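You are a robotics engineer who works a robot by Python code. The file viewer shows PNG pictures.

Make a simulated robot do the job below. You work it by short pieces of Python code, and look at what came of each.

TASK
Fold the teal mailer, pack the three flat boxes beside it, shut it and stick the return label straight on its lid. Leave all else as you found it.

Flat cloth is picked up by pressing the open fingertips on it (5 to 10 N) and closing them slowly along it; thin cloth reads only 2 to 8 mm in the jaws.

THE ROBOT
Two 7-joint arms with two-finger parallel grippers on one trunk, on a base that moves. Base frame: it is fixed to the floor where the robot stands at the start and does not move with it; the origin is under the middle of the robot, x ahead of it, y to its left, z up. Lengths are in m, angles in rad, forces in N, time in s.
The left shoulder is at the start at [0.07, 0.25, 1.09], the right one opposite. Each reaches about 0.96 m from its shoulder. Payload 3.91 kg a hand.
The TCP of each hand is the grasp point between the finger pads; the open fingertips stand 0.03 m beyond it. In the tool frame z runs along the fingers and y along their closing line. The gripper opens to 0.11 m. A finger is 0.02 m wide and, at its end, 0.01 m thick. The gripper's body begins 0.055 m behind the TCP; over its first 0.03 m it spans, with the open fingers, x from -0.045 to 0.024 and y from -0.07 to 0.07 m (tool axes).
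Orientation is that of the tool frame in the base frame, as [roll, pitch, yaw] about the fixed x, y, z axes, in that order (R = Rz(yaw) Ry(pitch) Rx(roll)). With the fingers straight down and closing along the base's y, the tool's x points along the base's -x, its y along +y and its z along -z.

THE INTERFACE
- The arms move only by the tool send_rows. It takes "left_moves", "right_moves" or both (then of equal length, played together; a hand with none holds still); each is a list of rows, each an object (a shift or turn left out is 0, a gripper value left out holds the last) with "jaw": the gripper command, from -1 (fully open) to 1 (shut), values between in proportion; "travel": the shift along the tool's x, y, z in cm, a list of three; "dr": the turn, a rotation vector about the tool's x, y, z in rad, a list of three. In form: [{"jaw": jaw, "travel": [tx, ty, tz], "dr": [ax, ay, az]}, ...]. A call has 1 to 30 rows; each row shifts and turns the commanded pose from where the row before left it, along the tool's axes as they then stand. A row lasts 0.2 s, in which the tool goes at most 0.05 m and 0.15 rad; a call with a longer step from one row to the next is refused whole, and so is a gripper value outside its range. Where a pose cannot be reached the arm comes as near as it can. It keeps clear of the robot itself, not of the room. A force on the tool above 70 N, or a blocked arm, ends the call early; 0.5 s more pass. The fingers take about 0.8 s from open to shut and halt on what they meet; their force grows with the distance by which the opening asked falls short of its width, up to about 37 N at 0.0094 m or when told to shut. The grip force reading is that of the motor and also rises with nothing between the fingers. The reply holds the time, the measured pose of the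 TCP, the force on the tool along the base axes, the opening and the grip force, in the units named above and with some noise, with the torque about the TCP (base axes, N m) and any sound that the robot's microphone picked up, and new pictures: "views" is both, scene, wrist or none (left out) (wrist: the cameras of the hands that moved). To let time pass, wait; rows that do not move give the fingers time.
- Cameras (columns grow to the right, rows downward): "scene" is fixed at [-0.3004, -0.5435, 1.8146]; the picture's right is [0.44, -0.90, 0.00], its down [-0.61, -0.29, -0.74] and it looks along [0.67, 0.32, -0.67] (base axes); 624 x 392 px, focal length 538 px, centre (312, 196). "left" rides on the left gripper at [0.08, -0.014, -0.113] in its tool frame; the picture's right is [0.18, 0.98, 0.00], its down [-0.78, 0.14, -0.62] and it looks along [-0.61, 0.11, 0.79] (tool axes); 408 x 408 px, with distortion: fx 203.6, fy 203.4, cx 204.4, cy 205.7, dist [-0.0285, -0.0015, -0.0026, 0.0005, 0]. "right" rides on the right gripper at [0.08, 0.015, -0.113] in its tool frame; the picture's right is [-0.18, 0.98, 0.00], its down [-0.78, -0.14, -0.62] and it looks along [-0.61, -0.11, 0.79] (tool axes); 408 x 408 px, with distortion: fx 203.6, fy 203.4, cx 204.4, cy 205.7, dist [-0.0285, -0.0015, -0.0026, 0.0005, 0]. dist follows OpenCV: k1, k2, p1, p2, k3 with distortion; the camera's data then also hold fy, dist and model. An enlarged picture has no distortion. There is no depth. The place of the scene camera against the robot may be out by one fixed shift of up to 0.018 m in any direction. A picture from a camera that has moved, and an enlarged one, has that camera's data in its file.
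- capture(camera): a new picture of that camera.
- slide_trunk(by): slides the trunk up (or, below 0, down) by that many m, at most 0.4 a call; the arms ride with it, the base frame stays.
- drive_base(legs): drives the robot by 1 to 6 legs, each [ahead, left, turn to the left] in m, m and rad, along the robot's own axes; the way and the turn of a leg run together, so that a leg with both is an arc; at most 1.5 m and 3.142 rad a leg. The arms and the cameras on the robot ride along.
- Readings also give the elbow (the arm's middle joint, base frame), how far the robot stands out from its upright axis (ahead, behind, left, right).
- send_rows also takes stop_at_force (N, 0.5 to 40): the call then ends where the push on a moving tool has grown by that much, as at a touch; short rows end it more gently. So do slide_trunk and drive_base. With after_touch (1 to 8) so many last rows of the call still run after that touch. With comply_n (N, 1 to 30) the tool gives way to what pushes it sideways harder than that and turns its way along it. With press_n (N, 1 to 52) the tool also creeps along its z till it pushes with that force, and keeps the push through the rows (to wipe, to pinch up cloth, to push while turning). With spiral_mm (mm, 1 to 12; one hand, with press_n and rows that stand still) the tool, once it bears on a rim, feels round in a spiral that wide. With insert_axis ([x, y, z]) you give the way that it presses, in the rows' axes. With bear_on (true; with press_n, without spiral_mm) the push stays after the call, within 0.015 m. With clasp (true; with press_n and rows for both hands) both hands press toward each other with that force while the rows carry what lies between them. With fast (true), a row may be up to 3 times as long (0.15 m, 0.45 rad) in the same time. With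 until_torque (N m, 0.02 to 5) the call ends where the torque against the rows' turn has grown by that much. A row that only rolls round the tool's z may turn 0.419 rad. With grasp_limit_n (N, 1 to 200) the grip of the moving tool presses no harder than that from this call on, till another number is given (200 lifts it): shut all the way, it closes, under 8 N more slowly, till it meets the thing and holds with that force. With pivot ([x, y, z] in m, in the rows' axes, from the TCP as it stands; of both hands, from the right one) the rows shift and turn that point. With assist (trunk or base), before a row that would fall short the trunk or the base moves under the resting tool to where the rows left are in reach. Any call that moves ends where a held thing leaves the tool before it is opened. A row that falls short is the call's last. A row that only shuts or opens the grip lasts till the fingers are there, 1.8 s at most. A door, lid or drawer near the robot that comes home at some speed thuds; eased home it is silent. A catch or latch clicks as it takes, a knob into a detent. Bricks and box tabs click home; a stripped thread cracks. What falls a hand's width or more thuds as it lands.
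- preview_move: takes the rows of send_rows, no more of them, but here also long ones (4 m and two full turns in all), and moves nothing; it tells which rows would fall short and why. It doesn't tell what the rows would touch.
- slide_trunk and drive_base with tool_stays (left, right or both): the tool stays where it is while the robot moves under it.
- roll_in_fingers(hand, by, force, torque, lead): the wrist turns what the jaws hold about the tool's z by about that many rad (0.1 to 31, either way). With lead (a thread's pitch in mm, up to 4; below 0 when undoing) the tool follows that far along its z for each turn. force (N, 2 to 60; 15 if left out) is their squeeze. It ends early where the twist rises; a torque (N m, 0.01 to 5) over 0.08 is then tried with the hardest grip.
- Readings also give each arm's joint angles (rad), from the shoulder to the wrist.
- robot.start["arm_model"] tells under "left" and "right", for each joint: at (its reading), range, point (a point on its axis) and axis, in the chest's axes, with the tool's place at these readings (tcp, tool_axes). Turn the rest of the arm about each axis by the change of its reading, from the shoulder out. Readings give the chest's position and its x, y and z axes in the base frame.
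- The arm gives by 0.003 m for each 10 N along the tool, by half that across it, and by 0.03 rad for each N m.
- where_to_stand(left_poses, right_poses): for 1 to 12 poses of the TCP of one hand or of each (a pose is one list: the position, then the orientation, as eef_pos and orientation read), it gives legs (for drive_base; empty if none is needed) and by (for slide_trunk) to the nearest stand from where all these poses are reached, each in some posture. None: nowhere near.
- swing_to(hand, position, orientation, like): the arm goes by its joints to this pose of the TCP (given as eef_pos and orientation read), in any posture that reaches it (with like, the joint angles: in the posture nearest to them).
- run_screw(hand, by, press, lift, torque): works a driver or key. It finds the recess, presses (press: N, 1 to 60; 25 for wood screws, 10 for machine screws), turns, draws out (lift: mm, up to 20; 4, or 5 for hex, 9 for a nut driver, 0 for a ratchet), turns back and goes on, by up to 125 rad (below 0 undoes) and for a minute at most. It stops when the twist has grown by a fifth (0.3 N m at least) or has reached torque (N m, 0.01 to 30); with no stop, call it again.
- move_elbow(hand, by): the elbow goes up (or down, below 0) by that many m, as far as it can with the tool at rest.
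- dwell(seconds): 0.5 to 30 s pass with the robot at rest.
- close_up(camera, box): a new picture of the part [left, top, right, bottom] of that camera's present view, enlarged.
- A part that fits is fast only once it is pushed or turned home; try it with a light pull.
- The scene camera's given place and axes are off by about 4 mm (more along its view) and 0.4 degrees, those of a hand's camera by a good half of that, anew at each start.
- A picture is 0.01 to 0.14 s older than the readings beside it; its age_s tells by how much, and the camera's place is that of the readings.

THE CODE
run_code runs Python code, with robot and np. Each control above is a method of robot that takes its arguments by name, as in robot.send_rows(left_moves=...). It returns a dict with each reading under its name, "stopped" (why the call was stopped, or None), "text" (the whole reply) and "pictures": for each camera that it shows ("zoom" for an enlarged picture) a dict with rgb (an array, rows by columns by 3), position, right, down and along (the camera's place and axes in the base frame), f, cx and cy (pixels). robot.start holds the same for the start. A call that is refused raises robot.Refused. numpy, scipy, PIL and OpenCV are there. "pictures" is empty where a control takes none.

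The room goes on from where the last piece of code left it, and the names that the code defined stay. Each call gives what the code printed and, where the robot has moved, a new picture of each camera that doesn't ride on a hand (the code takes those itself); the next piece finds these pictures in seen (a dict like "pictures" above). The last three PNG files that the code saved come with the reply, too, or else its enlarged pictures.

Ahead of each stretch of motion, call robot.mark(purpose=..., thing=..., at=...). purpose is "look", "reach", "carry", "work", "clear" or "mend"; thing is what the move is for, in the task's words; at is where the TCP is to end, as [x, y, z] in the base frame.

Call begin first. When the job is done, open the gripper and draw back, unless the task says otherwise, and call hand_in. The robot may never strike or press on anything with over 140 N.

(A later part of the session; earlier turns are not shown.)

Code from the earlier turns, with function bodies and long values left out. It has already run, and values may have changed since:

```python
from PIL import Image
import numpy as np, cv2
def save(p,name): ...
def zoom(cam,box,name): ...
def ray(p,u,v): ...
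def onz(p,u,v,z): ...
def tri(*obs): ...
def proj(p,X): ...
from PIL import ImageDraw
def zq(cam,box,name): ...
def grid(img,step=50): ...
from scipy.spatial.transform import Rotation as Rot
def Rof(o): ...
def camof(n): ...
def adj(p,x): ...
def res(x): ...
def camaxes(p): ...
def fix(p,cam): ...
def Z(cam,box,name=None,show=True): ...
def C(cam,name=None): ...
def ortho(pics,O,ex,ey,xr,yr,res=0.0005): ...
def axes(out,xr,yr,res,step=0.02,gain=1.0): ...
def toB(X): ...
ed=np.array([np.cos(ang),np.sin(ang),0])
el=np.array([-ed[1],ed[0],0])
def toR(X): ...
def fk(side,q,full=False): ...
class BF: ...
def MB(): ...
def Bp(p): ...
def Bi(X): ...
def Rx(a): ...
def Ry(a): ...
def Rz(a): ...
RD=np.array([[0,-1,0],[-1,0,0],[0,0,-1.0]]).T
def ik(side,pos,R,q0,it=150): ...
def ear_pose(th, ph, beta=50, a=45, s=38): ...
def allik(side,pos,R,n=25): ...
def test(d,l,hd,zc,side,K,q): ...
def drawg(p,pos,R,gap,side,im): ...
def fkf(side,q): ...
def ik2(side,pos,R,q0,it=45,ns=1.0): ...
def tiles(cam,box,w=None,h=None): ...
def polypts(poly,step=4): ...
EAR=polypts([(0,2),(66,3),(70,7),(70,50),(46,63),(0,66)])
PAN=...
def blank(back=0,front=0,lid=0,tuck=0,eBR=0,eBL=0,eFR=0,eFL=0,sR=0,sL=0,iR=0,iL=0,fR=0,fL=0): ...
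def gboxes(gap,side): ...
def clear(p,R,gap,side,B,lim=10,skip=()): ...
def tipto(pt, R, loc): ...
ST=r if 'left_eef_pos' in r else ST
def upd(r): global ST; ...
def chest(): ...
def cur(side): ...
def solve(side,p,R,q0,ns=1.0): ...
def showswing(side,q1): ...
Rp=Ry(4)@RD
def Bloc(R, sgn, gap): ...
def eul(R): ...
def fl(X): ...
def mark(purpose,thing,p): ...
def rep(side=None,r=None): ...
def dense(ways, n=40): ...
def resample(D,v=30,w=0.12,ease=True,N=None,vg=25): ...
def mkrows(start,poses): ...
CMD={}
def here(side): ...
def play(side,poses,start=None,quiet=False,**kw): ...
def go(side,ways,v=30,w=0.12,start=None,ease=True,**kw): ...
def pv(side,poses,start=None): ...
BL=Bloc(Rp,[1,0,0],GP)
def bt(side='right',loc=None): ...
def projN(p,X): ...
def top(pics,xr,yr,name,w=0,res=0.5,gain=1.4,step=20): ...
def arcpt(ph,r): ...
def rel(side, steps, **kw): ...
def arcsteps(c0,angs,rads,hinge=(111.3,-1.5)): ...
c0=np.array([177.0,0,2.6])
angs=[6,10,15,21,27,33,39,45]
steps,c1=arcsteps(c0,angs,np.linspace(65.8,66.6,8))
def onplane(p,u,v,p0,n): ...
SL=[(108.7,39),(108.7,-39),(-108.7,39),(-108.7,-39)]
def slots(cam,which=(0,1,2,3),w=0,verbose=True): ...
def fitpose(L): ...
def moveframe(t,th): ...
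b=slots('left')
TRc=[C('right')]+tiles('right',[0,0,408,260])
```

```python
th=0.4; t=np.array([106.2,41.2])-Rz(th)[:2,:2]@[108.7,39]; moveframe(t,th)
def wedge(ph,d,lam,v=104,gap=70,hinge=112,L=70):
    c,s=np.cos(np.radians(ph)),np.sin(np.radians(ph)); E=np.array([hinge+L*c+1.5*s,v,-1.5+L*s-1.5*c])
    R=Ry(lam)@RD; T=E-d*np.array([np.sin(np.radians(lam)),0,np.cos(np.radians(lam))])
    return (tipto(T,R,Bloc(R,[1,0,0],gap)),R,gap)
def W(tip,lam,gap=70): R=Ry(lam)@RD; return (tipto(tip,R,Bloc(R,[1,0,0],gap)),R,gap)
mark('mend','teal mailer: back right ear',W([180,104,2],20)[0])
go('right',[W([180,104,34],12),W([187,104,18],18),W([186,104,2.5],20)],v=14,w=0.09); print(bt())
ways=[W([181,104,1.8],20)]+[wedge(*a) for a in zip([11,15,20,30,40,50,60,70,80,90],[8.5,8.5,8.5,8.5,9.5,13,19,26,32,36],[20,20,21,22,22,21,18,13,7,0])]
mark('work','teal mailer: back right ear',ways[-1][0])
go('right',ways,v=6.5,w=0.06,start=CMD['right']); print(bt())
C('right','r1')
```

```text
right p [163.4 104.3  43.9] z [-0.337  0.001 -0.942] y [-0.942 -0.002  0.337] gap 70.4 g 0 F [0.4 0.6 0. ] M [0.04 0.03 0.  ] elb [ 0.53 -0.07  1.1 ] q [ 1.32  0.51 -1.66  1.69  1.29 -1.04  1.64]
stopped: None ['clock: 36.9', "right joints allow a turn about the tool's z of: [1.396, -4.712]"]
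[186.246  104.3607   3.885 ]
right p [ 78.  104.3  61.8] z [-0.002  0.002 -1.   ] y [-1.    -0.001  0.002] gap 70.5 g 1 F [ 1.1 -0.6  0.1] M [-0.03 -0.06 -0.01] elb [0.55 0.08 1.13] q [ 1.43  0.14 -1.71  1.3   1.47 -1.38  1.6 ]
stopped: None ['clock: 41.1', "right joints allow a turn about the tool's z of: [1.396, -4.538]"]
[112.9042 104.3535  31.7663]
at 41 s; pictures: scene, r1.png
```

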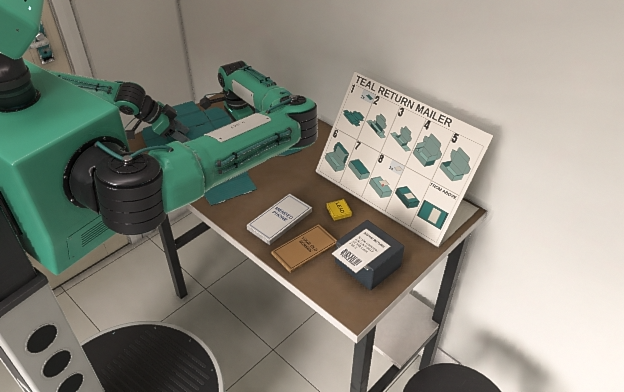

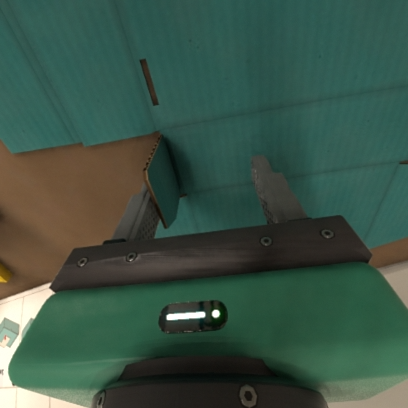

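```python
def EP(t,ph,g=0): p,R=ear_pose(t,ph,45,50,44); return (p,R,g)
poses=resample(dense([here('right'),EP(0,90,70)]),v=15,w=0.1)
r=pv('right',poses)
mark('reach','teal mailer: back right ear',EP(0,90)[0])
if 'short' not in r['text'] or True:
    play('right',poses)
C('right','r1')
```

```text
every row is in reach
right p [114.  117.4  50.5] z [ 0.003 -0.708 -0.707] y [-1.     0.    -0.005] gap 70.3 g 0 F [0.5 0.3 0.5] M [-0.01 -0.01  0.  ] elb [0.54 0.1  1.06] q [ 1.25  0.09 -1.48  0.75  1.99 -1.75  1.1 ]
stopped: None ['clock: 43.9', "right joints allow a turn about the tool's z of: [1.92, -4.014]"]
at 44 s; pictures: scene, r1.png
```

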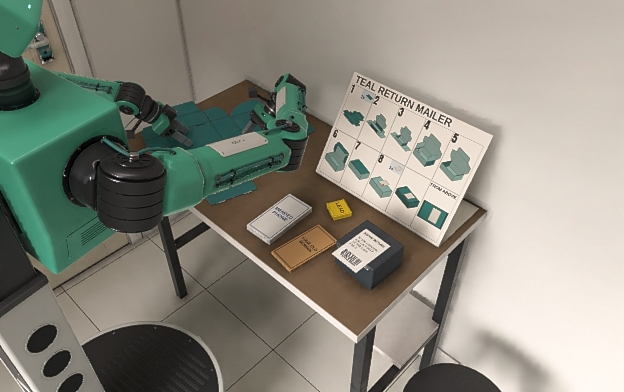

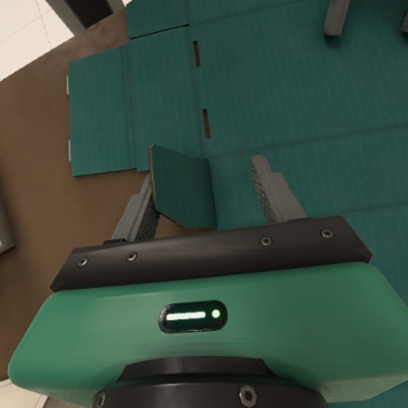

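```python
POLY={'EAR':[(0,2.5),(66,3),(70,7),(70,50),(46,63),(0,66)],'base':[(-115,-74),(115,-74),(115,74),(-115,74)],'wall':[(-112,0),(112,0),(112,68),(-112,68)],'lid':[(-105,0),(105,0),(105,144),(-105,144)],
 'flap':[(0,2),(15,6),(35,23),(59,63),(59,117),(0,138)],'tuck':[(-100,0),(100,0),(100,48),(85,62),(-85,62),(-100,48)],'side':[(0,-75),(69,-75),(69,75),(0,75)],'inner':[(0,-71),(66,-68),(66,68),(0,71)]}
def outline(**k):
    global EAR,PAN
    e,pn=EAR,PAN; f=lambda x:np.c_[np.array(x,float),np.zeros(len(x))]
    EAR=f(POLY['EAR']); PAN={n:f(v) for n,v in POLY.items()}
    try: o=blank(**k)
    finally: EAR,PAN=e,pn
    for i,s in enumerate(SL): o['slot%d'%i]=np.array([[s[0]+a,s[1]+b,0] for a,b in((-2.3,-15.4),(2.3,-15.4),(2.3,15.4),(-2.3,15.4))])
    return o
def over(p,name,states,only=None,scale=2,gain=1.4):
    h,w=p['rgb'].shape[:2]; im=Image.fromarray(np.clip(p['rgb']*float(gain),0,255).astype(np.uint8)).resize((w*scale,h*scale),Image.BICUBIC); d=ImageDraw.Draw(im)
    if isinstance(states,dict): states=[states]
    for st,col in zip(states,[(255,0,0),(255,255,0),(255,0,255),(255,255,255)]):
        for n,X in outline(**st).items():
            if only and not any(n.startswith(o) for o in only): continue
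            for a,b in zip(X,np.roll(X,-1,0)):
                Y=a+(b-a)*np.linspace(0,1,12)[:,None]; uv,z=projN(p,BF.O+(Y/1000)@MB().T); uv=(uv+0.5)*scale
                for i in range(11):
                    if z[i]>0.02 and z[i+1]>0.02: d.line([tuple(uv[i]),tuple(uv[i+1])],fill=col)
    im.save(name+'.png')
p=Z('right',[110,95,260,245]); over(p,'g1',[dict(eBR=55),dict(eBR=65)],only=['eBR','slot','base'])
print(slots('right'))
```

```text
right 0 [108.6  39. ] d [-0.1  0. ] [  4.8  31.2 148.2]
right 1 [108.6 -40. ] d [-0.1 -1. ] [  4.8   31.4  149.24]
[(0, array([108.6043,  39.0254])), (1, array([108.6008, -40.0002]))]
at 44 s; pictures: g1.png
```

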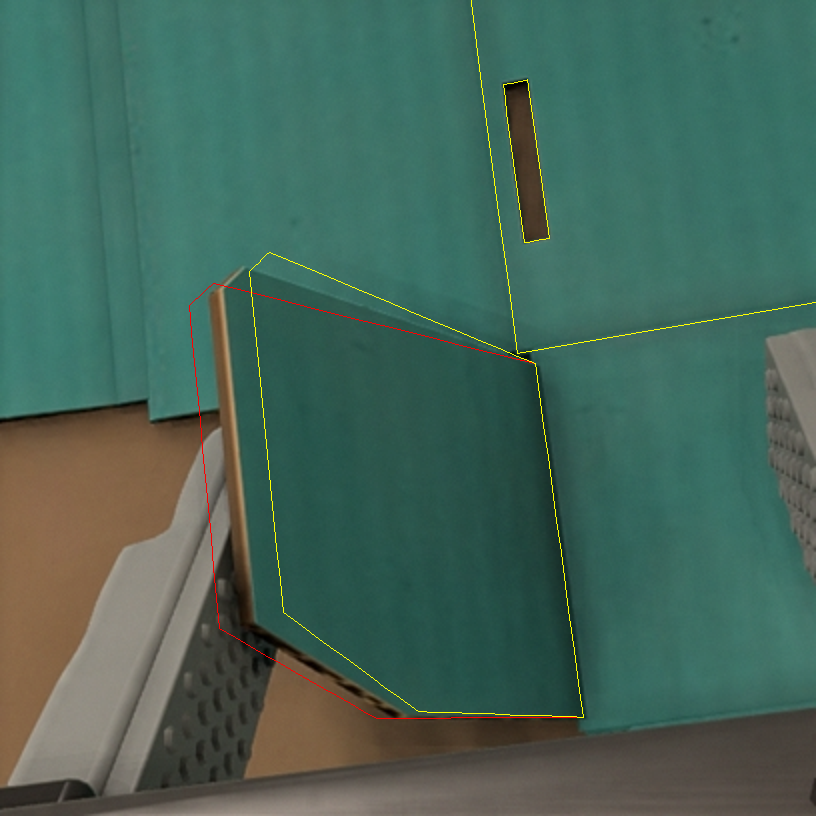

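```python
st=here('right')
poses=[EP(0,90,70-70*min(1,(i+1)/4)) for i in range(5)]
r=play('right',poses,st,grasp_limit_n=16)
tp=[(0,90),(10,86),(20,79),(30,70),(45,53),(60,34),(75,14),(85,3),(90,0)]
from scipy.interpolate import PchipInterpolator as PI
f=PI(*zip(*tp)); D=[EP(t,float(f(t))) for t in np.linspace(0,90,91)]
poses=resample(D,v=8,w=0.11); print(len(poses))
pv('right',poses,CMD['right'])
```

```text
right p [112.1 119.   48.3] z [ 0.004 -0.707 -0.707] y [-1.    -0.001 -0.004] gap 2.4 g 15 F [ 3.2 -0.4  1.6] M [-0.01 -0.11  0.01] elb [0.54 0.1  1.07] q [ 1.24  0.08 -1.47  0.73  1.98 -1.76  1.08]
stopped: None ['clock: 48.3', "right joints allow a turn about the tool's z of: [1.92, -4.014]"]
22
every row is in reach
at 48 s; pictures: scene
```

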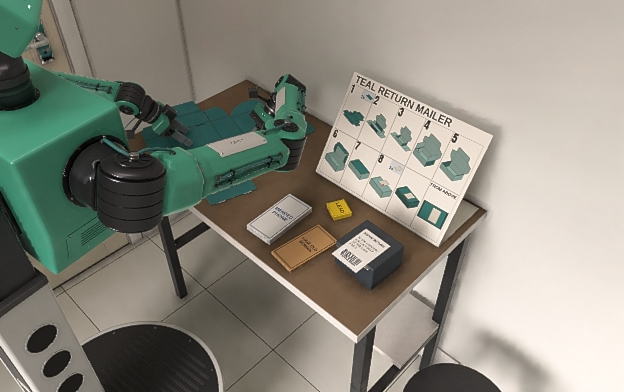

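```python
mark('work','teal mailer: back wall',EP(90,0)[0])
r=play('right',poses,CMD['right']); rep('left')
p=C('right'); over(p,'g1',dict(back=90,eBR=0))
over(Z('scene',[130,40,340,215]),'g2',dict(back=90,eBR=0))
```

```text
right p [162.8  73.3  43.5] z [-0.716 -0.006 -0.698] y [ 0.002 -1.     0.007] gap 2.6 g 16 F [ 2.5 -0.8  3.2] M [-0.3   0.23  0.07] elb [ 0.5  -0.12  1.09] q [ 1.26  0.66 -1.74  1.86  1.07 -0.51  0.22]
stopped: None ['clock: 53.1', "right joints allow a turn about the tool's z of: [3.84, -5.411]"]
left p [-54.4 -36.9  29.1] z [ 0.111  0.623 -0.774] y [-0.984  0.178  0.002] gap 59.6 g 0 F [-2.7  0.  19. ] M [ 0.18 -0.15 -0.02] elb [0.23 0.91 1.05] q [ 0.87  1.03 -1.33  2.04  0.74 -0.79  0.57]
stopped: None ['clock: 53.1', "right joints allow a turn about the tool's z of: [3.84, -5.411]"]
at 53 s; pictures: scene, g1.png, g2.png
```

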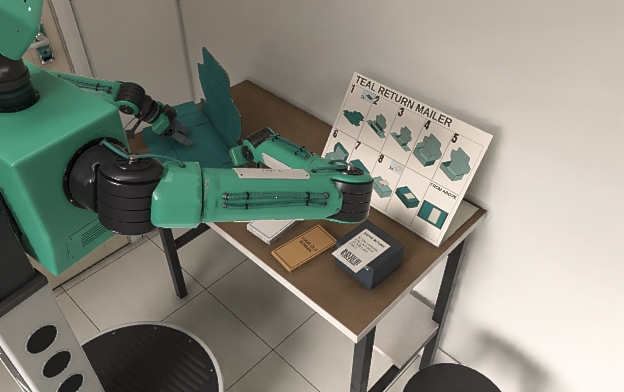

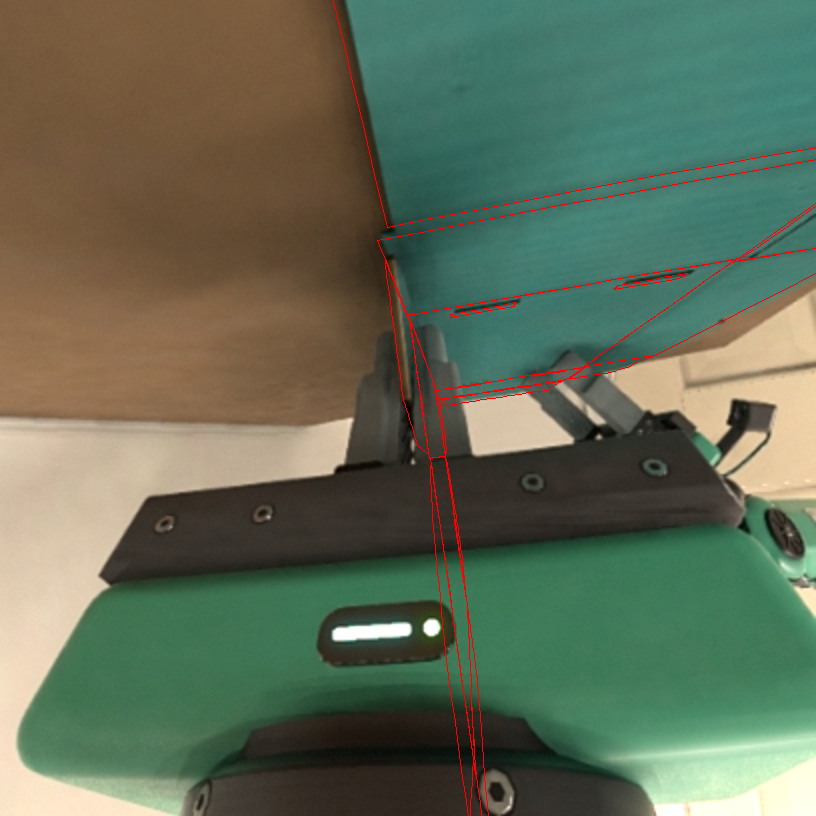

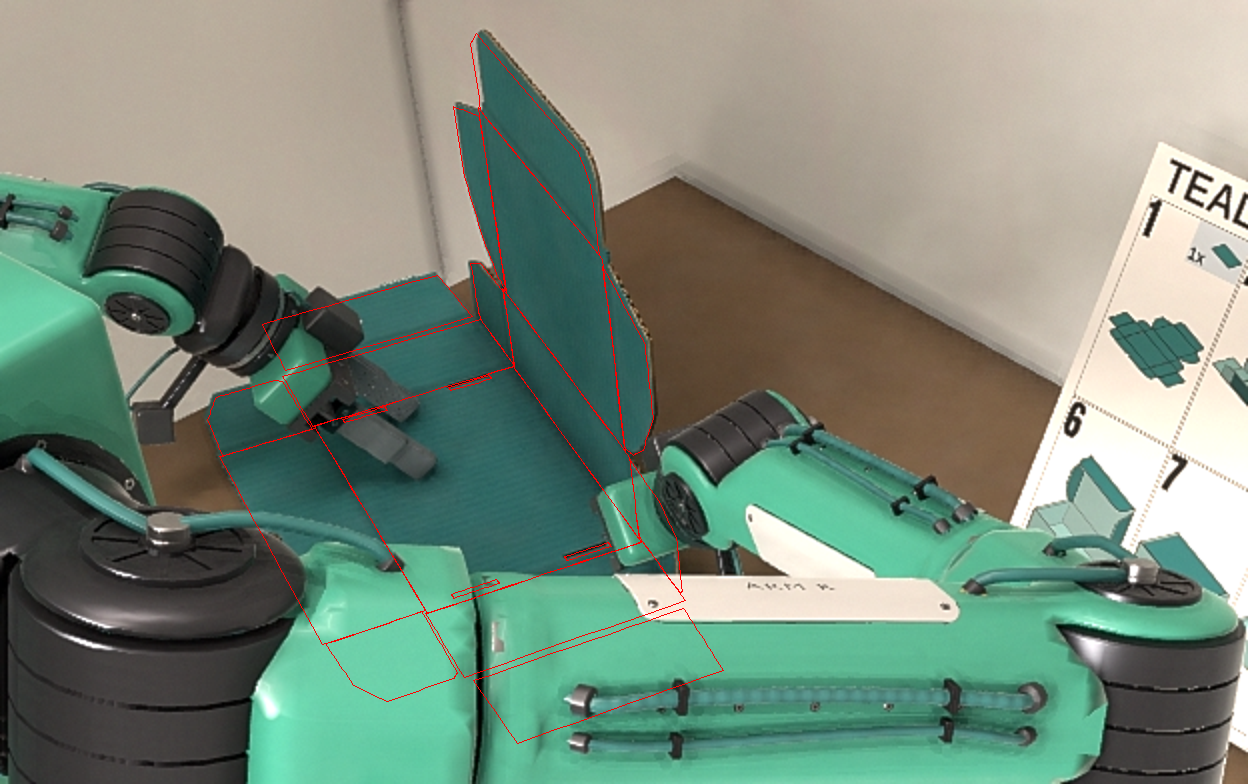

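```python
D=[EP(t,-1*min(1,(t-90)/10)) for t in np.linspace(90,125,36)]
poses=resample(D,v=8,w=0.10)
back=resample(D[::-1],v=8,w=0.12)
r=play('right',poses+[poses[-1]],CMD['right'])
def crease_m():
    p,R=cur('right'); F=MB().T@ST['right_force']; M=MB().T@ST['right_moment']; return (M+np.cross((p-[0,74,-1.5])/1000,F))[0]
print('M',crease_m())
over(Z('scene',[130,40,340,215]),'g2',dict(back=125,eBR=0),only=['back','lid','tuck','f'])
```

```text
right p [163.4  47.6  36.6] z [-0.714  0.387 -0.583] y [ 0.013 -0.826 -0.564] gap 2.6 g 16 F [ 1.6 -3.8  5.1] M [-0.22 -0.    0.01] elb [ 0.47 -0.11  1.02] q [ 1.04  0.62 -1.65  2.02  0.13 -0.87  0.43]
stopped: None ['clock: 54.9', "right joints allow a turn about the tool's z of: [4.014, -4.538]"]
M -0.20629678224063278
at 55 s; pictures: scene, g2.png
```

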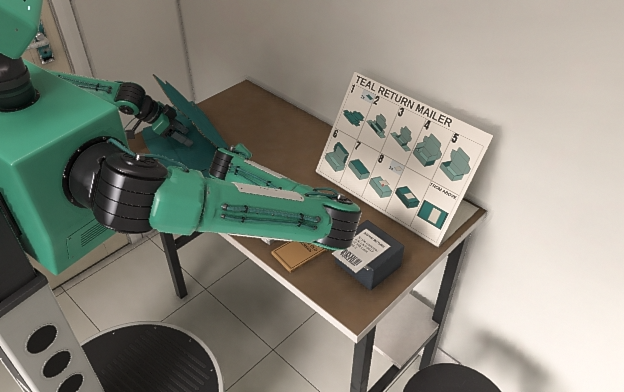

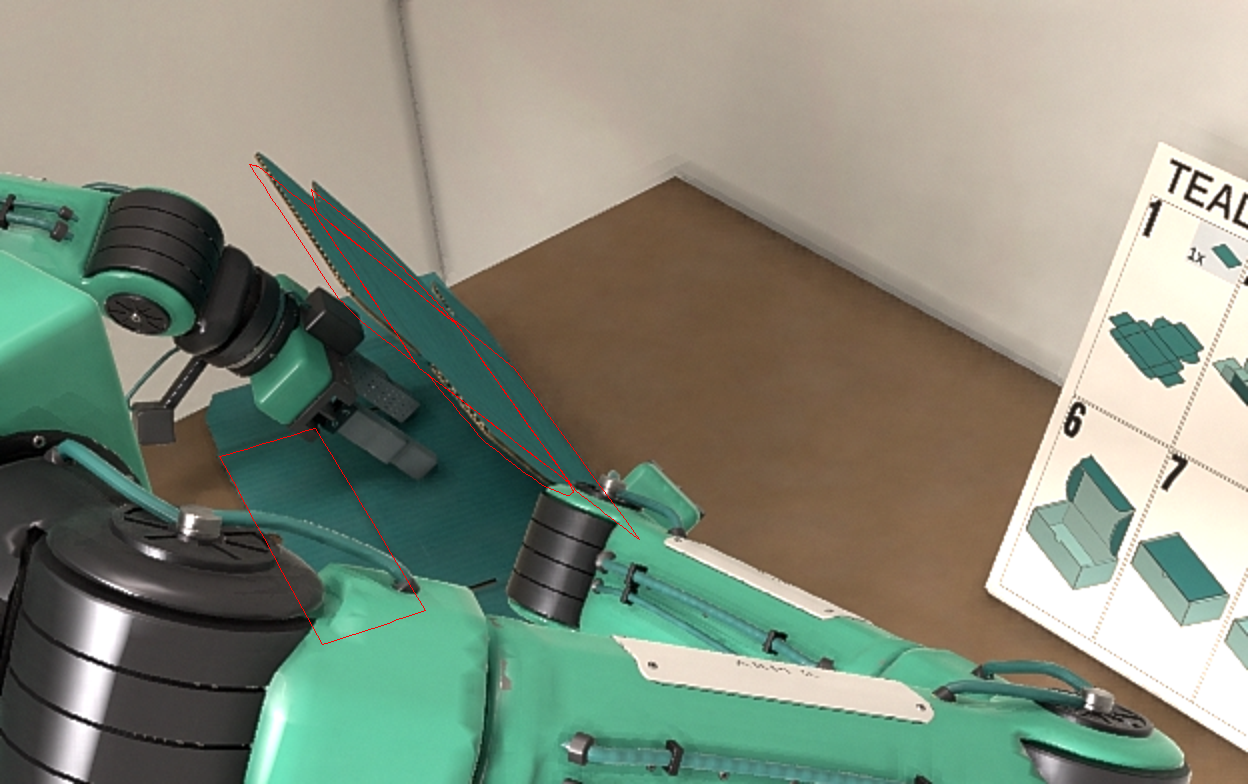

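```python
r=play('right',back+[back[-1]]*4,CMD['right']); print('M',crease_m())
over(Z('scene',[130,40,340,215]),'g2',dict(back=90,eBR=0),only=['back','lid','tuck','f','slot'])
```

```text
right p [163.1  73.5  45.5] z [-0.713 -0.004 -0.701] y [ 0.008 -1.    -0.002] gap 2.6 g 15 F [ 0.  -1.9  6.4] M [-0.18  0.05  0.05] elb [ 0.5  -0.12  1.09] q [ 1.27  0.66 -1.76  1.85  1.06 -0.5   0.22]
stopped: None ['clock: 57.2', "right joints allow a turn about the tool's z of: [3.84, -5.411]"]
M -0.09044110110109299
at 57 s; pictures: scene, g2.png
```

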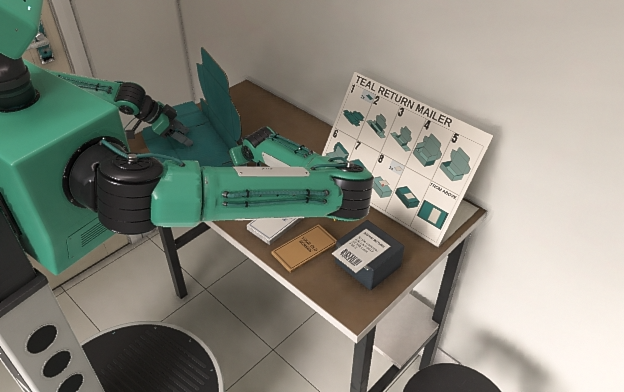

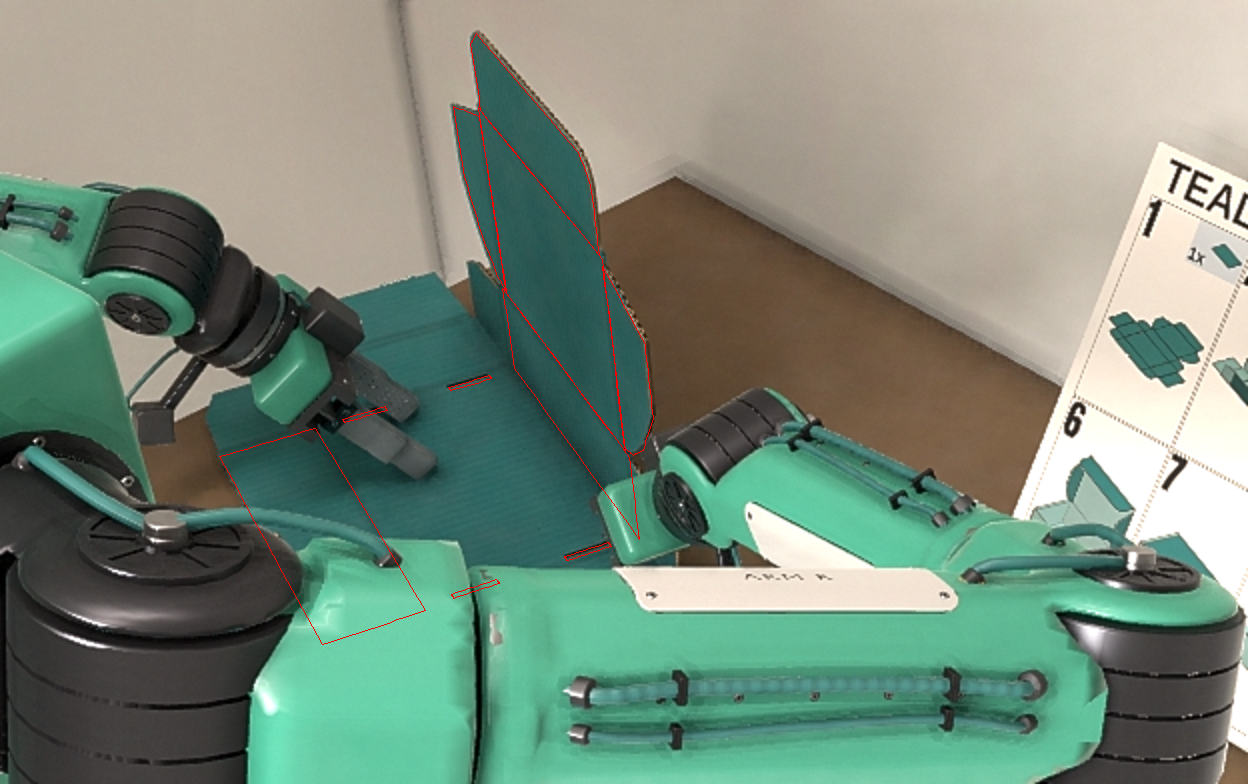

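```python
r=upd(robot.dwell(seconds=1.0)); rep(); print('M',crease_m())
Z('right',[165,120,245,235],'g1')
```

```text
left p [-54.3 -36.7  29.1] z [ 0.109  0.624 -0.774] y [-0.985  0.174  0.002] gap 59.6 g 0 F [-0.9  0.5 20.1] M [ 0.17 -0.2   0.09] elb [0.23 0.92 1.05] q [ 0.87  1.03 -1.33  2.04  0.73 -0.79  0.58]
right p [163.1  73.5  45.4] z [-0.713 -0.004 -0.701] y [ 0.008 -1.    -0.002] gap 2.6 g 15 F [-0.2 -2.2  7. ] M [-0.18  0.02  0.08] elb [ 0.5  -0.12  1.09] q [ 1.27  0.66 -1.76  1.85  1.06 -0.5   0.22]
stopped: None ['clock: 58.2']
M -0.0757363606614562
at 58 s; pictures: scene, g1.png
```

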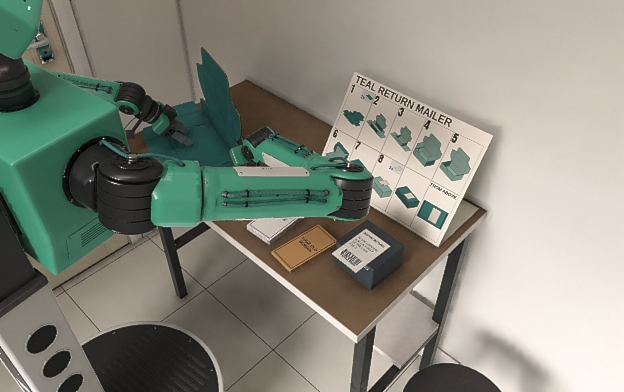

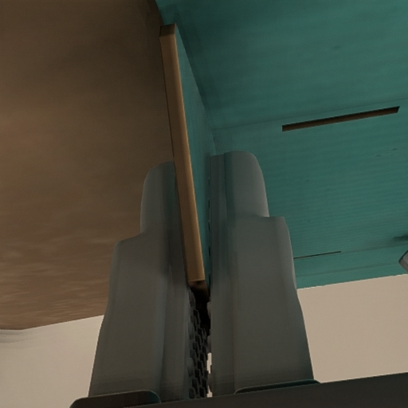

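```python
pL,RLc=cur('left'); piv=pL+RLc@[10,0,30]; print(piv)
for extra in(0,8,12,14):
    R2=RLc@Rot.from_rotvec([0,np.radians(extra),0]).as_matrix()
    if R2[2,2]<RLc[2,2]: R2=RLc@Rot.from_rotvec([0,-np.radians(extra),0]).as_matrix()
    p2=tipto(piv,R2,[10,0,30])
    for t in(136,141): print(extra,np.degrees(np.arccos(-R2[2,2])).round(),t,clear(p2,R2,60,'left',blank(back=t),16,skip=[('f','base'),('f','sL')]))
for t in(135,138,141):
    for ph in(0,-6):
        p,R,g=EP(t,ph); print(t,ph,clear(p+Rx(t)@[0,2.5,0],R,3,'right',blank(back=t,eBR=ph),10,skip=[('f','eBR')]))
for l in(0.2,0.4,0.6,0.73): print(Bi(0.4205*ed+l*el+[0,0,0.8005]))
```

```text
[-52.4302 -25.5857  -0.4261]
0 39.0 136 ['f+/table 2.6', 'f-/table 2.5', 'rail/lid 15', 'rail/fL 15', 'hous/lid -2', 'hous/tuck 0', 'hous/fL -2', 'cyl/lid -2', 'cyl/tuck -2', 'cyl/fL 1', 'wrist/tuck -2']
0 39.0 141 ['f+/table 2.6', 'f-/table 2.5', 'F+/lid 14', 'F+/fL 14', 'rail/lid 1', 'rail/fL 1', 'hous/lid -2', 'hous/tuck -2', 'hous/fL -2', 'cyl/lid -2', 'cyl/tuck -2', 'cyl/fL -1', 'wrist/tuck -2']
8 47.0 136 ['f+/table 2.6', 'f-/table 2.5', 'hous/lid 8', 'hous/tuck 10', 'hous/fL 7', 'cyl/lid 15', 'cyl/tuck 15', 'cyl/fL 15', 'wrist/tuck 6']
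8 47.0 141 ['f+/table 2.6', 'f-/table 2.5', 'rail/lid 14', 'rail/fL 13', 'hous/lid -2', 'hous/tuck -2', 'hous/fL -2', 'cyl/lid -2', 'cyl/tuck -2', 'cyl/fL 3', 'wrist/tuck -2']
12 51.0 136 ['f+/table 2.6', 'f-/table 2.5', 'hous/lid 15', 'hous/fL 15', 'cam/table 10.7']
12 51.0 141 ['f+/table 2.6', 'f-/table 2.5', 'hous/lid 0', 'hous/tuck 1', 'hous/fL -1', 'cyl/lid 6', 'cyl/tuck 6', 'cyl/fL 10', 'wrist/tuck -2', 'cam/table 10.7']
14 53.0 136 ['f+/table 2.6', 'f-/table 2.5', 'cam/table 5.0']
14 53.0 141 ['f+/table 2.6', 'f-/table 2.5', 'hous/lid 4', 'hous/tuck 6', 'hous/fL 3', 'cyl/lid 11', 'cyl/tuck 11', 'cyl/fL 14', 'wrist/tuck 3', 'cam/table 5.0']
135 0 ['f+/sR 3', 'f+/table 6.2', 'rail/iR 8', 'rail/table 9.6', 'cam/table 9.5']
135 -6 ['f+/sR 7', 'f+/table 8.9']
138 0 ['f+/sR 2', 'f+/table 5.1', 'rail/iR 3', 'rail/table 4.9', 'hous/iR 8', 'cam/table 6.7']
138 -6 ['f+/sR 6', 'f+/table 8.0']
141 0 ['f+/sR 1', 'f+/table 4.0', 'rail/iR 0', 'rail/table 0.3', 'hous/iR 3', 'hous/table 6.0', 'cam/table 3.8']
141 -6 ['f+/sR 5', 'f+/table 7.0', 'rail/iR 6', 'rail/table 9.1']
[366.2444 -73.8162  -2.6781]
[ 175.292  -133.2901   -2.6781]
[ -15.6605 -192.7641   -2.6781]
[-139.7796 -231.4221   -2.6781]
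at 58 s; pictures: none, as the robot has not moved
```

```python
pL,RLc=cur('left'); sg=1 if (RLc@Rot.from_rotvec([0,0.1,0]).as_matrix())[2,2]>RLc[2,2] else -1
poses=[]
for a in(2,6,10,12,12):
    R2=RLc@Rot.from_rotvec([0,sg*np.radians(a),0]).as_matrix(); poses.append((tipto(piv,R2,[10,0,30]),R2,None))
mark('work','teal mailer',poses[-1][0])
ax=Rot.from_rotvec([0,sg*np.radians(6),0]).as_matrix().T@RLc.T@[0,0,-1]
play('left',poses,press_n=18,bear_on=True,insert_axis=fl(ax))
def EP(t,ph,g=0): p,R=ear_pose(t,ph,45,50.5,46); return (p,R,g)
mark('work','teal mailer: back wall',EP(138,-3)[0])
D=[CMD['right']]+[EP(t,-3*min(1,max(0,t-100)/30)) for t in np.linspace(92,138,47)]
poses=resample(D,v=9,w=0.11); back=resample(D[:0:-1]+[EP(90,0)],v=9,w=0.13)
r=play('right',poses+[poses[-1]]*5,CMD['right']); print('M',crease_m()); rep('left')
over(Z('scene',[130,40,340,215]),'g2',dict(back=138,eBR=0),only=['back','lid','tuck','f'])
```

```text
left p [-54.7 -42.6  26.8] z [ 0.134  0.762 -0.633] y [-0.984  0.177  0.004] gap 59.4 g 0 F [-0.7 -0.4 15.3] M [ 0.2  -0.21 -0.01] elb [0.2  0.92 1.04] q [ 0.71  1.08 -1.25  2.06  0.46 -0.58  0.72]
stopped: None ['clock: 59.4', "left joints allow a turn about the tool's z of: [4.887, -3.84]"]
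right p [162.9  43.9  31.7] z [-0.711  0.495 -0.5  ] y [ 0.048 -0.676 -0.736] gap 2.8 g 16 F [-0.9  1.5  1.8] M [-0.27  0.09  0.04] elb [ 0.47 -0.11  1.  ] q [ 1.    0.6  -1.69  2.02 -0.11 -0.97  0.39]
stopped: None ['clock: 62.3', "right joints allow a turn about the tool's z of: [4.014, -4.363]"]
M -0.3735610474274462
left p [-54.7 -42.3  26.7] z [ 0.136  0.765 -0.629] y [-0.984  0.177  0.002] gap 59.4 g 0 F [-0.1  0.3 17.8] M [ 0.25 -0.25  0.  ] elb [0.19 0.92 1.04] q [ 0.71  1.08 -1.25  2.06  0.46 -0.58  0.72]
stopped: None ['clock: 62.3', "right joints allow a turn about the tool's z of: [4.014, -4.363]"]
at 62 s; pictures: scene, g2.png
```

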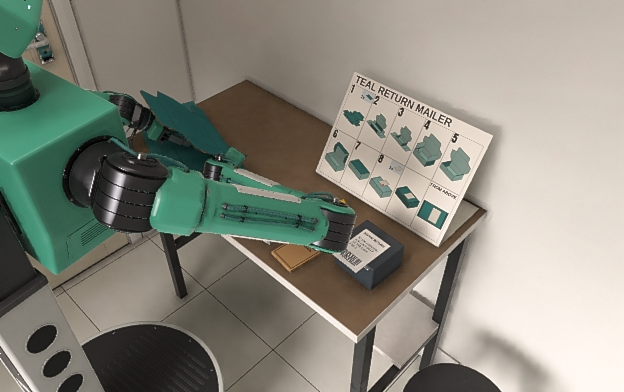

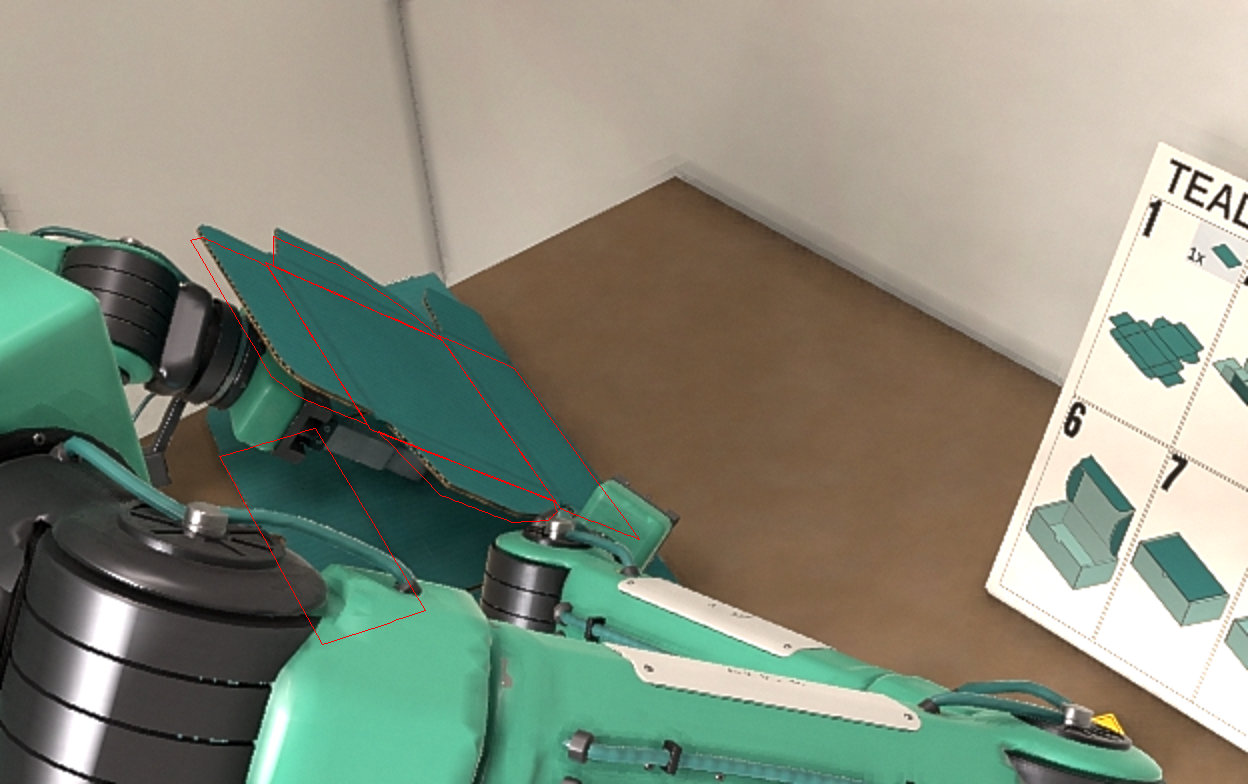

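```python
r=play('right',back+[back[-1]]*5,CMD['right']); print('M',crease_m())
over(Z('scene',[130,40,340,215]),'g2',dict(back=90,eBR=0),only=['back','lid','tuck','f','slot'])
```

```text
right p [163.5  75.7  43.9] z [-0.708 -0.007 -0.706] y [ 0.003 -1.     0.007] gap 2.4 g 15 F [-4.2 -1.3  3.5] M [-0.08 -0.18  0.04] elb [ 0.5  -0.12  1.09] q [ 1.29  0.66 -1.77  1.85  1.08 -0.5   0.22]
stopped: None ['clock: 65.0', "right joints allow a turn about the tool's z of: [3.84, -5.411]"]
M -0.01509951217508862
at 65 s; pictures: scene, g2.png
```

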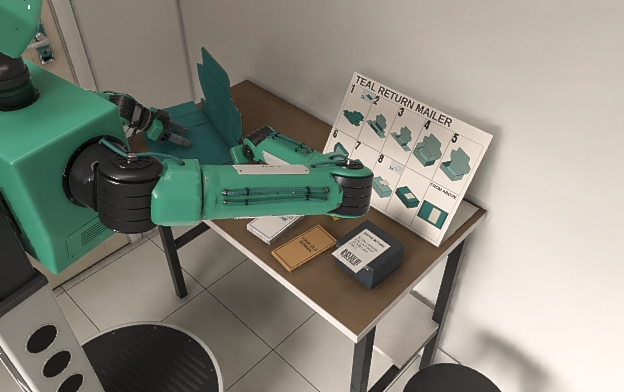

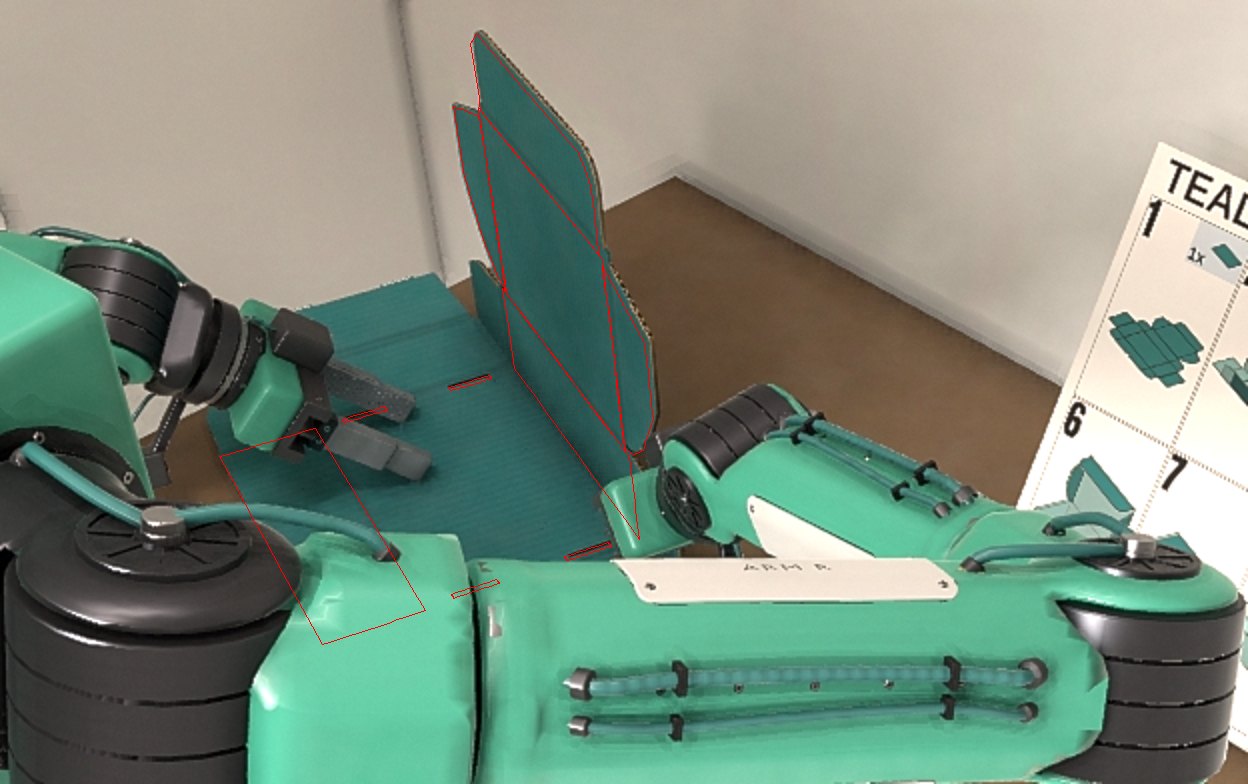

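```python
def gpts(p,R,gap,side):
    o=[]
    for k,b in gboxes(gap,side).items():
        g=np.array(np.meshgrid(*[np.linspace(x[0],x[1],max(2,int((x[1]-x[0])/12)+1)) for x in b])).reshape(3,-1).T; o.append(g@R.T+p)
    return np.vstack(o)
from scipy.spatial import cKDTree
def handgap(a,b): return cKDTree(gpts(*a,'left')).query(gpts(*b,'right'))[0].min()
Rg=EP(90,60)[1]
def earpush(ph,a,s,g,R):
    ah=np.array([np.cos(np.radians(ph)),-np.sin(np.radians(ph)),0]); nn=np.array([np.sin(np.radians(ph)),np.cos(np.radians(ph)),0])
    c=np.array([112,74,0])+a*ah+3*nn+[0,0,s]
    sy=np.sign(Rg[:,1]@[1,0,0]); return (tipto(c,R,[-10,sy*g/2,30]),R,g)
print(EP(90,60)[0],earpush(60,22.2,30.4,2.5,Rg)[0])
D1=[EP(90,ph) for ph in np.linspace(0,60,31)]
D1=[(p+Rz(-ph)@[0,1.5,0],R,g) for (p,R,g),ph in zip(D1,np.linspace(0,60,31))]
ways=[earpush(ph,a,s,g,Rg) for ph,a,s,g in[(62,26,30,26),(72,38,28,44),(85,48,26,50),(100,54,25,50),(115,55,25,50),(130,55,25,50),(145,55,25,50)]]
for w_,ph in zip(ways,(62,72,85,100,115,130,145)):
    print(ph,np.round(w_[0]),clear(*w_,'right',blank(back=90,eBR=ph),8),'hands %.0f'%handgap(here('left'),w_))
poses=resample(D1+dense([D1[-1]]+ways),v=10,w=0.13,vg=20); print(len(poses)); pv('right',poses,CMD['right'])
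```

```text
[137.25    30.2657  44.5   ] [138.7577  31.1543  44.5421]
62 [130.  21.  44.] ['f-/eBR 2', 'F-/eBR 2'] hands 108
72 [122.   3.  42.] ['f-/eBR 2', 'F-/eBR 6'] hands 93
85 [112. -11.  40.] ['f-/eBR 2'] hands 80
100 [ 98. -17.  39.] ['f-/eBR 2'] hands 65
115 [ 84. -14.  39.] ['f-/eBR 2'] hands 52
130 [71. -7. 39.] ['f-/eBR 2'] hands 43
145 [61.  3. 39.] ['f-/eBR 2'] hands 39
20
every row is in reach
at 65 s; pictures: scene
```

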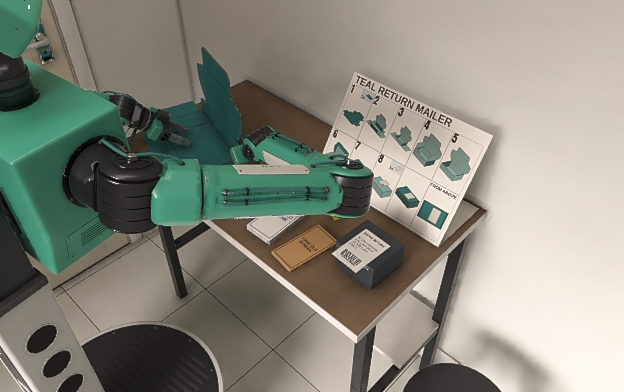

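```python
pa=resample(D1,v=10,w=0.14,vg=20); pa[-1]=(pa[-1][0],pa[-1][1],20); pa.append((pa[-1][0],pa[-1][1],26))
pb=resample(dense([pa[-1]]+ways),v=11,w=0.13,vg=20)
mark('work','teal mailer: back right ear',ways[-1][0])
r=play('right',pa+pb+[pb[-1]],CMD['right']); rep('left')
p=C('right'); over(p,'g1',dict(back=90,eBR=145),only=['back','eBR','base','slot'])
```

```text
right p [62.2  3.8 37.7] z [-0.352  0.611 -0.709] y [-0.865 -0.502 -0.004] gap 49.5 g 0 F [-0.1 -1.2  0.2] M [ 0.03 -0.02 -0.02] elb [0.47 0.07 0.95] q [ 0.9   0.14 -1.46  1.77  0.14 -1.57  1.4 ]
stopped: None ['clock: 69.5', "right joints allow a turn about the tool's z of: [2.269, -4.189]"]
left p [-54.9 -42.5  26.7] z [ 0.139  0.765 -0.629] y [-0.984  0.18   0.002] gap 59.4 g 0 F [ 0.1 -0.4 17.9] M [ 0.28 -0.23  0.01] elb [0.19 0.92 1.04] q [ 0.71  1.08 -1.25  2.06  0.46 -0.58  0.72]
stopped: None ['clock: 69.5', "right joints allow a turn about the tool's z of: [2.269, -4.189]"]
at 70 s; pictures: scene, g1.png
```

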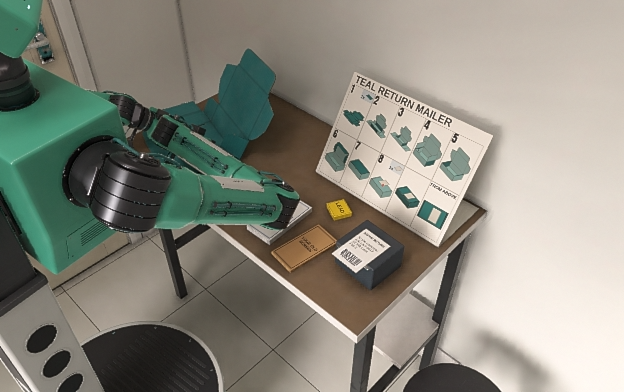

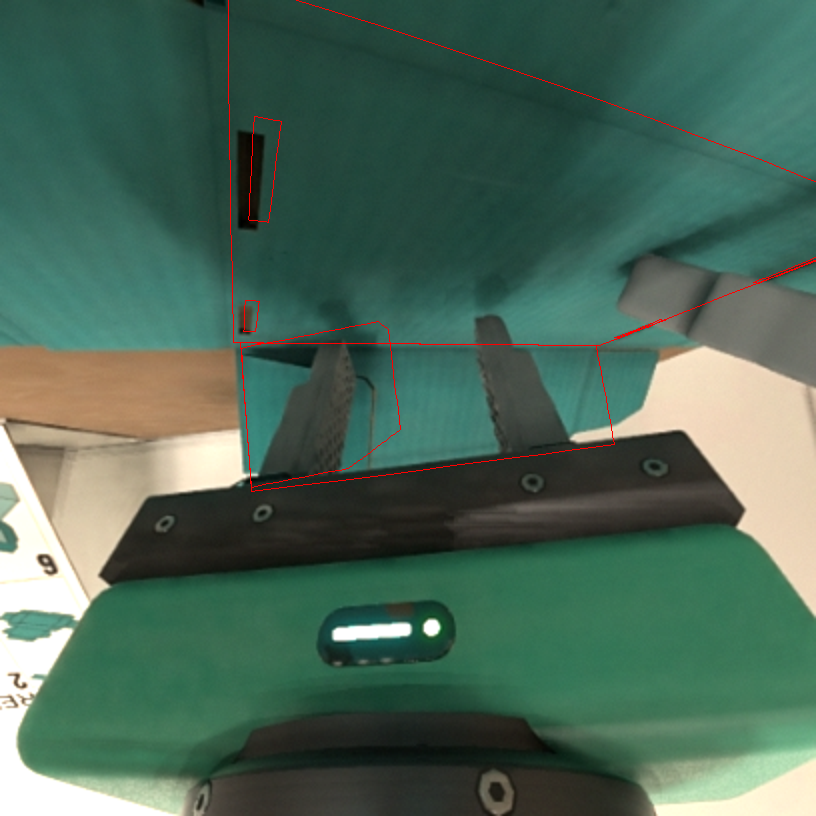

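```python
slots('right');slots('left');slots('scene')
over(Z('scene',[130,30,340,205]),'g2',[dict(back=60,eBR=130),dict(back=70,eBR=130)],only=['back','lid','tuck','f','slot'])
over(Z('right',[100,130,240,270]),'g1',[dict(back=60,eBR=135),dict(back=70,eBR=135)],only=['back','eBR','base','slot'])
```

```text
right 0 [110.3  44.1] d [1.6 5.1] [  5.   31.4 149.2]
right 1 [111.1 -34.8] d [2.4 4.2] [  5.2  31.6 154.8]
left 3 [-108.   -32.2] d [0.7 6.8] [  5.2   32.8  153.48]
at 70 s; pictures: g2.png, g1.png
```

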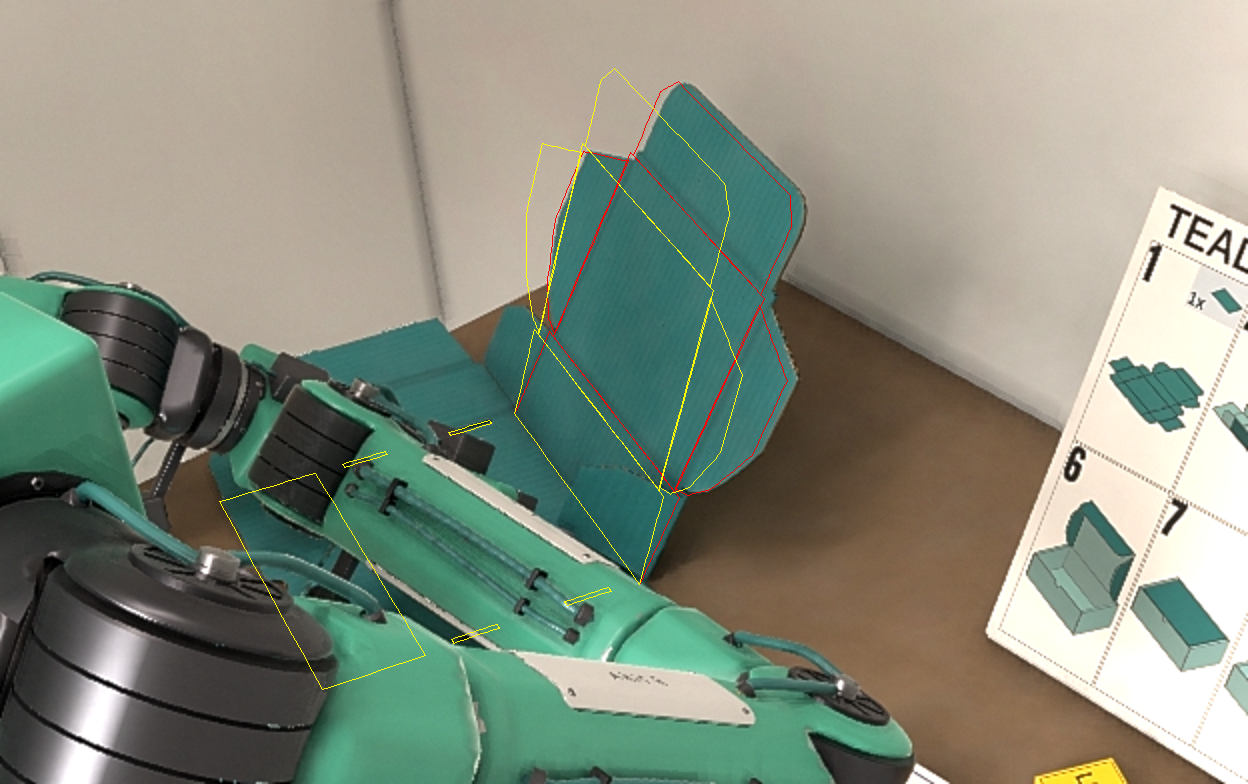

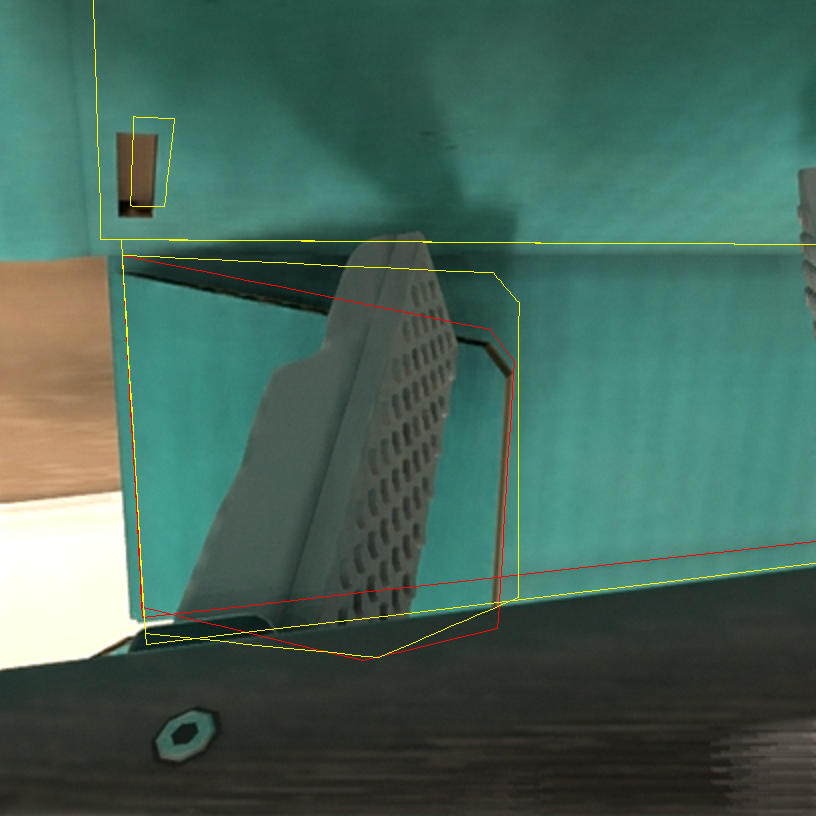

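```python
moveframe([1.3,4.2],0.2)
st=here('right'); pe=st[0]
mark('clear','teal mailer: back right ear',pe+[65,-55,25])
go('right',[(pe+[22,-22,3],Rg,50),(pe+[48,-42,10],Rg,50),(pe+[65,-55,25],Rg,50)],v=16)
over(Z('scene',[130,30,340,205]),'g2',[dict(back=70,eBR=90),dict(back=80,eBR=90)],only=['back','lid','tuck','f','slot'])
over(Z('right',[100,120,270,290]),'g1',[dict(back=70,eBR=90),dict(back=80,eBR=90)],only=['back','eBR','base','slot'])
```

```text
right p [125.9 -56.1  64.9] z [-0.359  0.611 -0.705] y [-0.866 -0.499  0.009] gap 49.5 g 0 F [-0.6  0.  -0.3] M [ 0.01  0.03 -0.01] elb [0.46 0.04 0.93] q [ 0.85  0.22 -1.49  2.05  0.09 -1.76  1.45]
stopped: None ['clock: 71.3', "right joints allow a turn about the tool's z of: [2.443, -4.363]"]
at 71 s; pictures: scene, g2.png, g1.png
```

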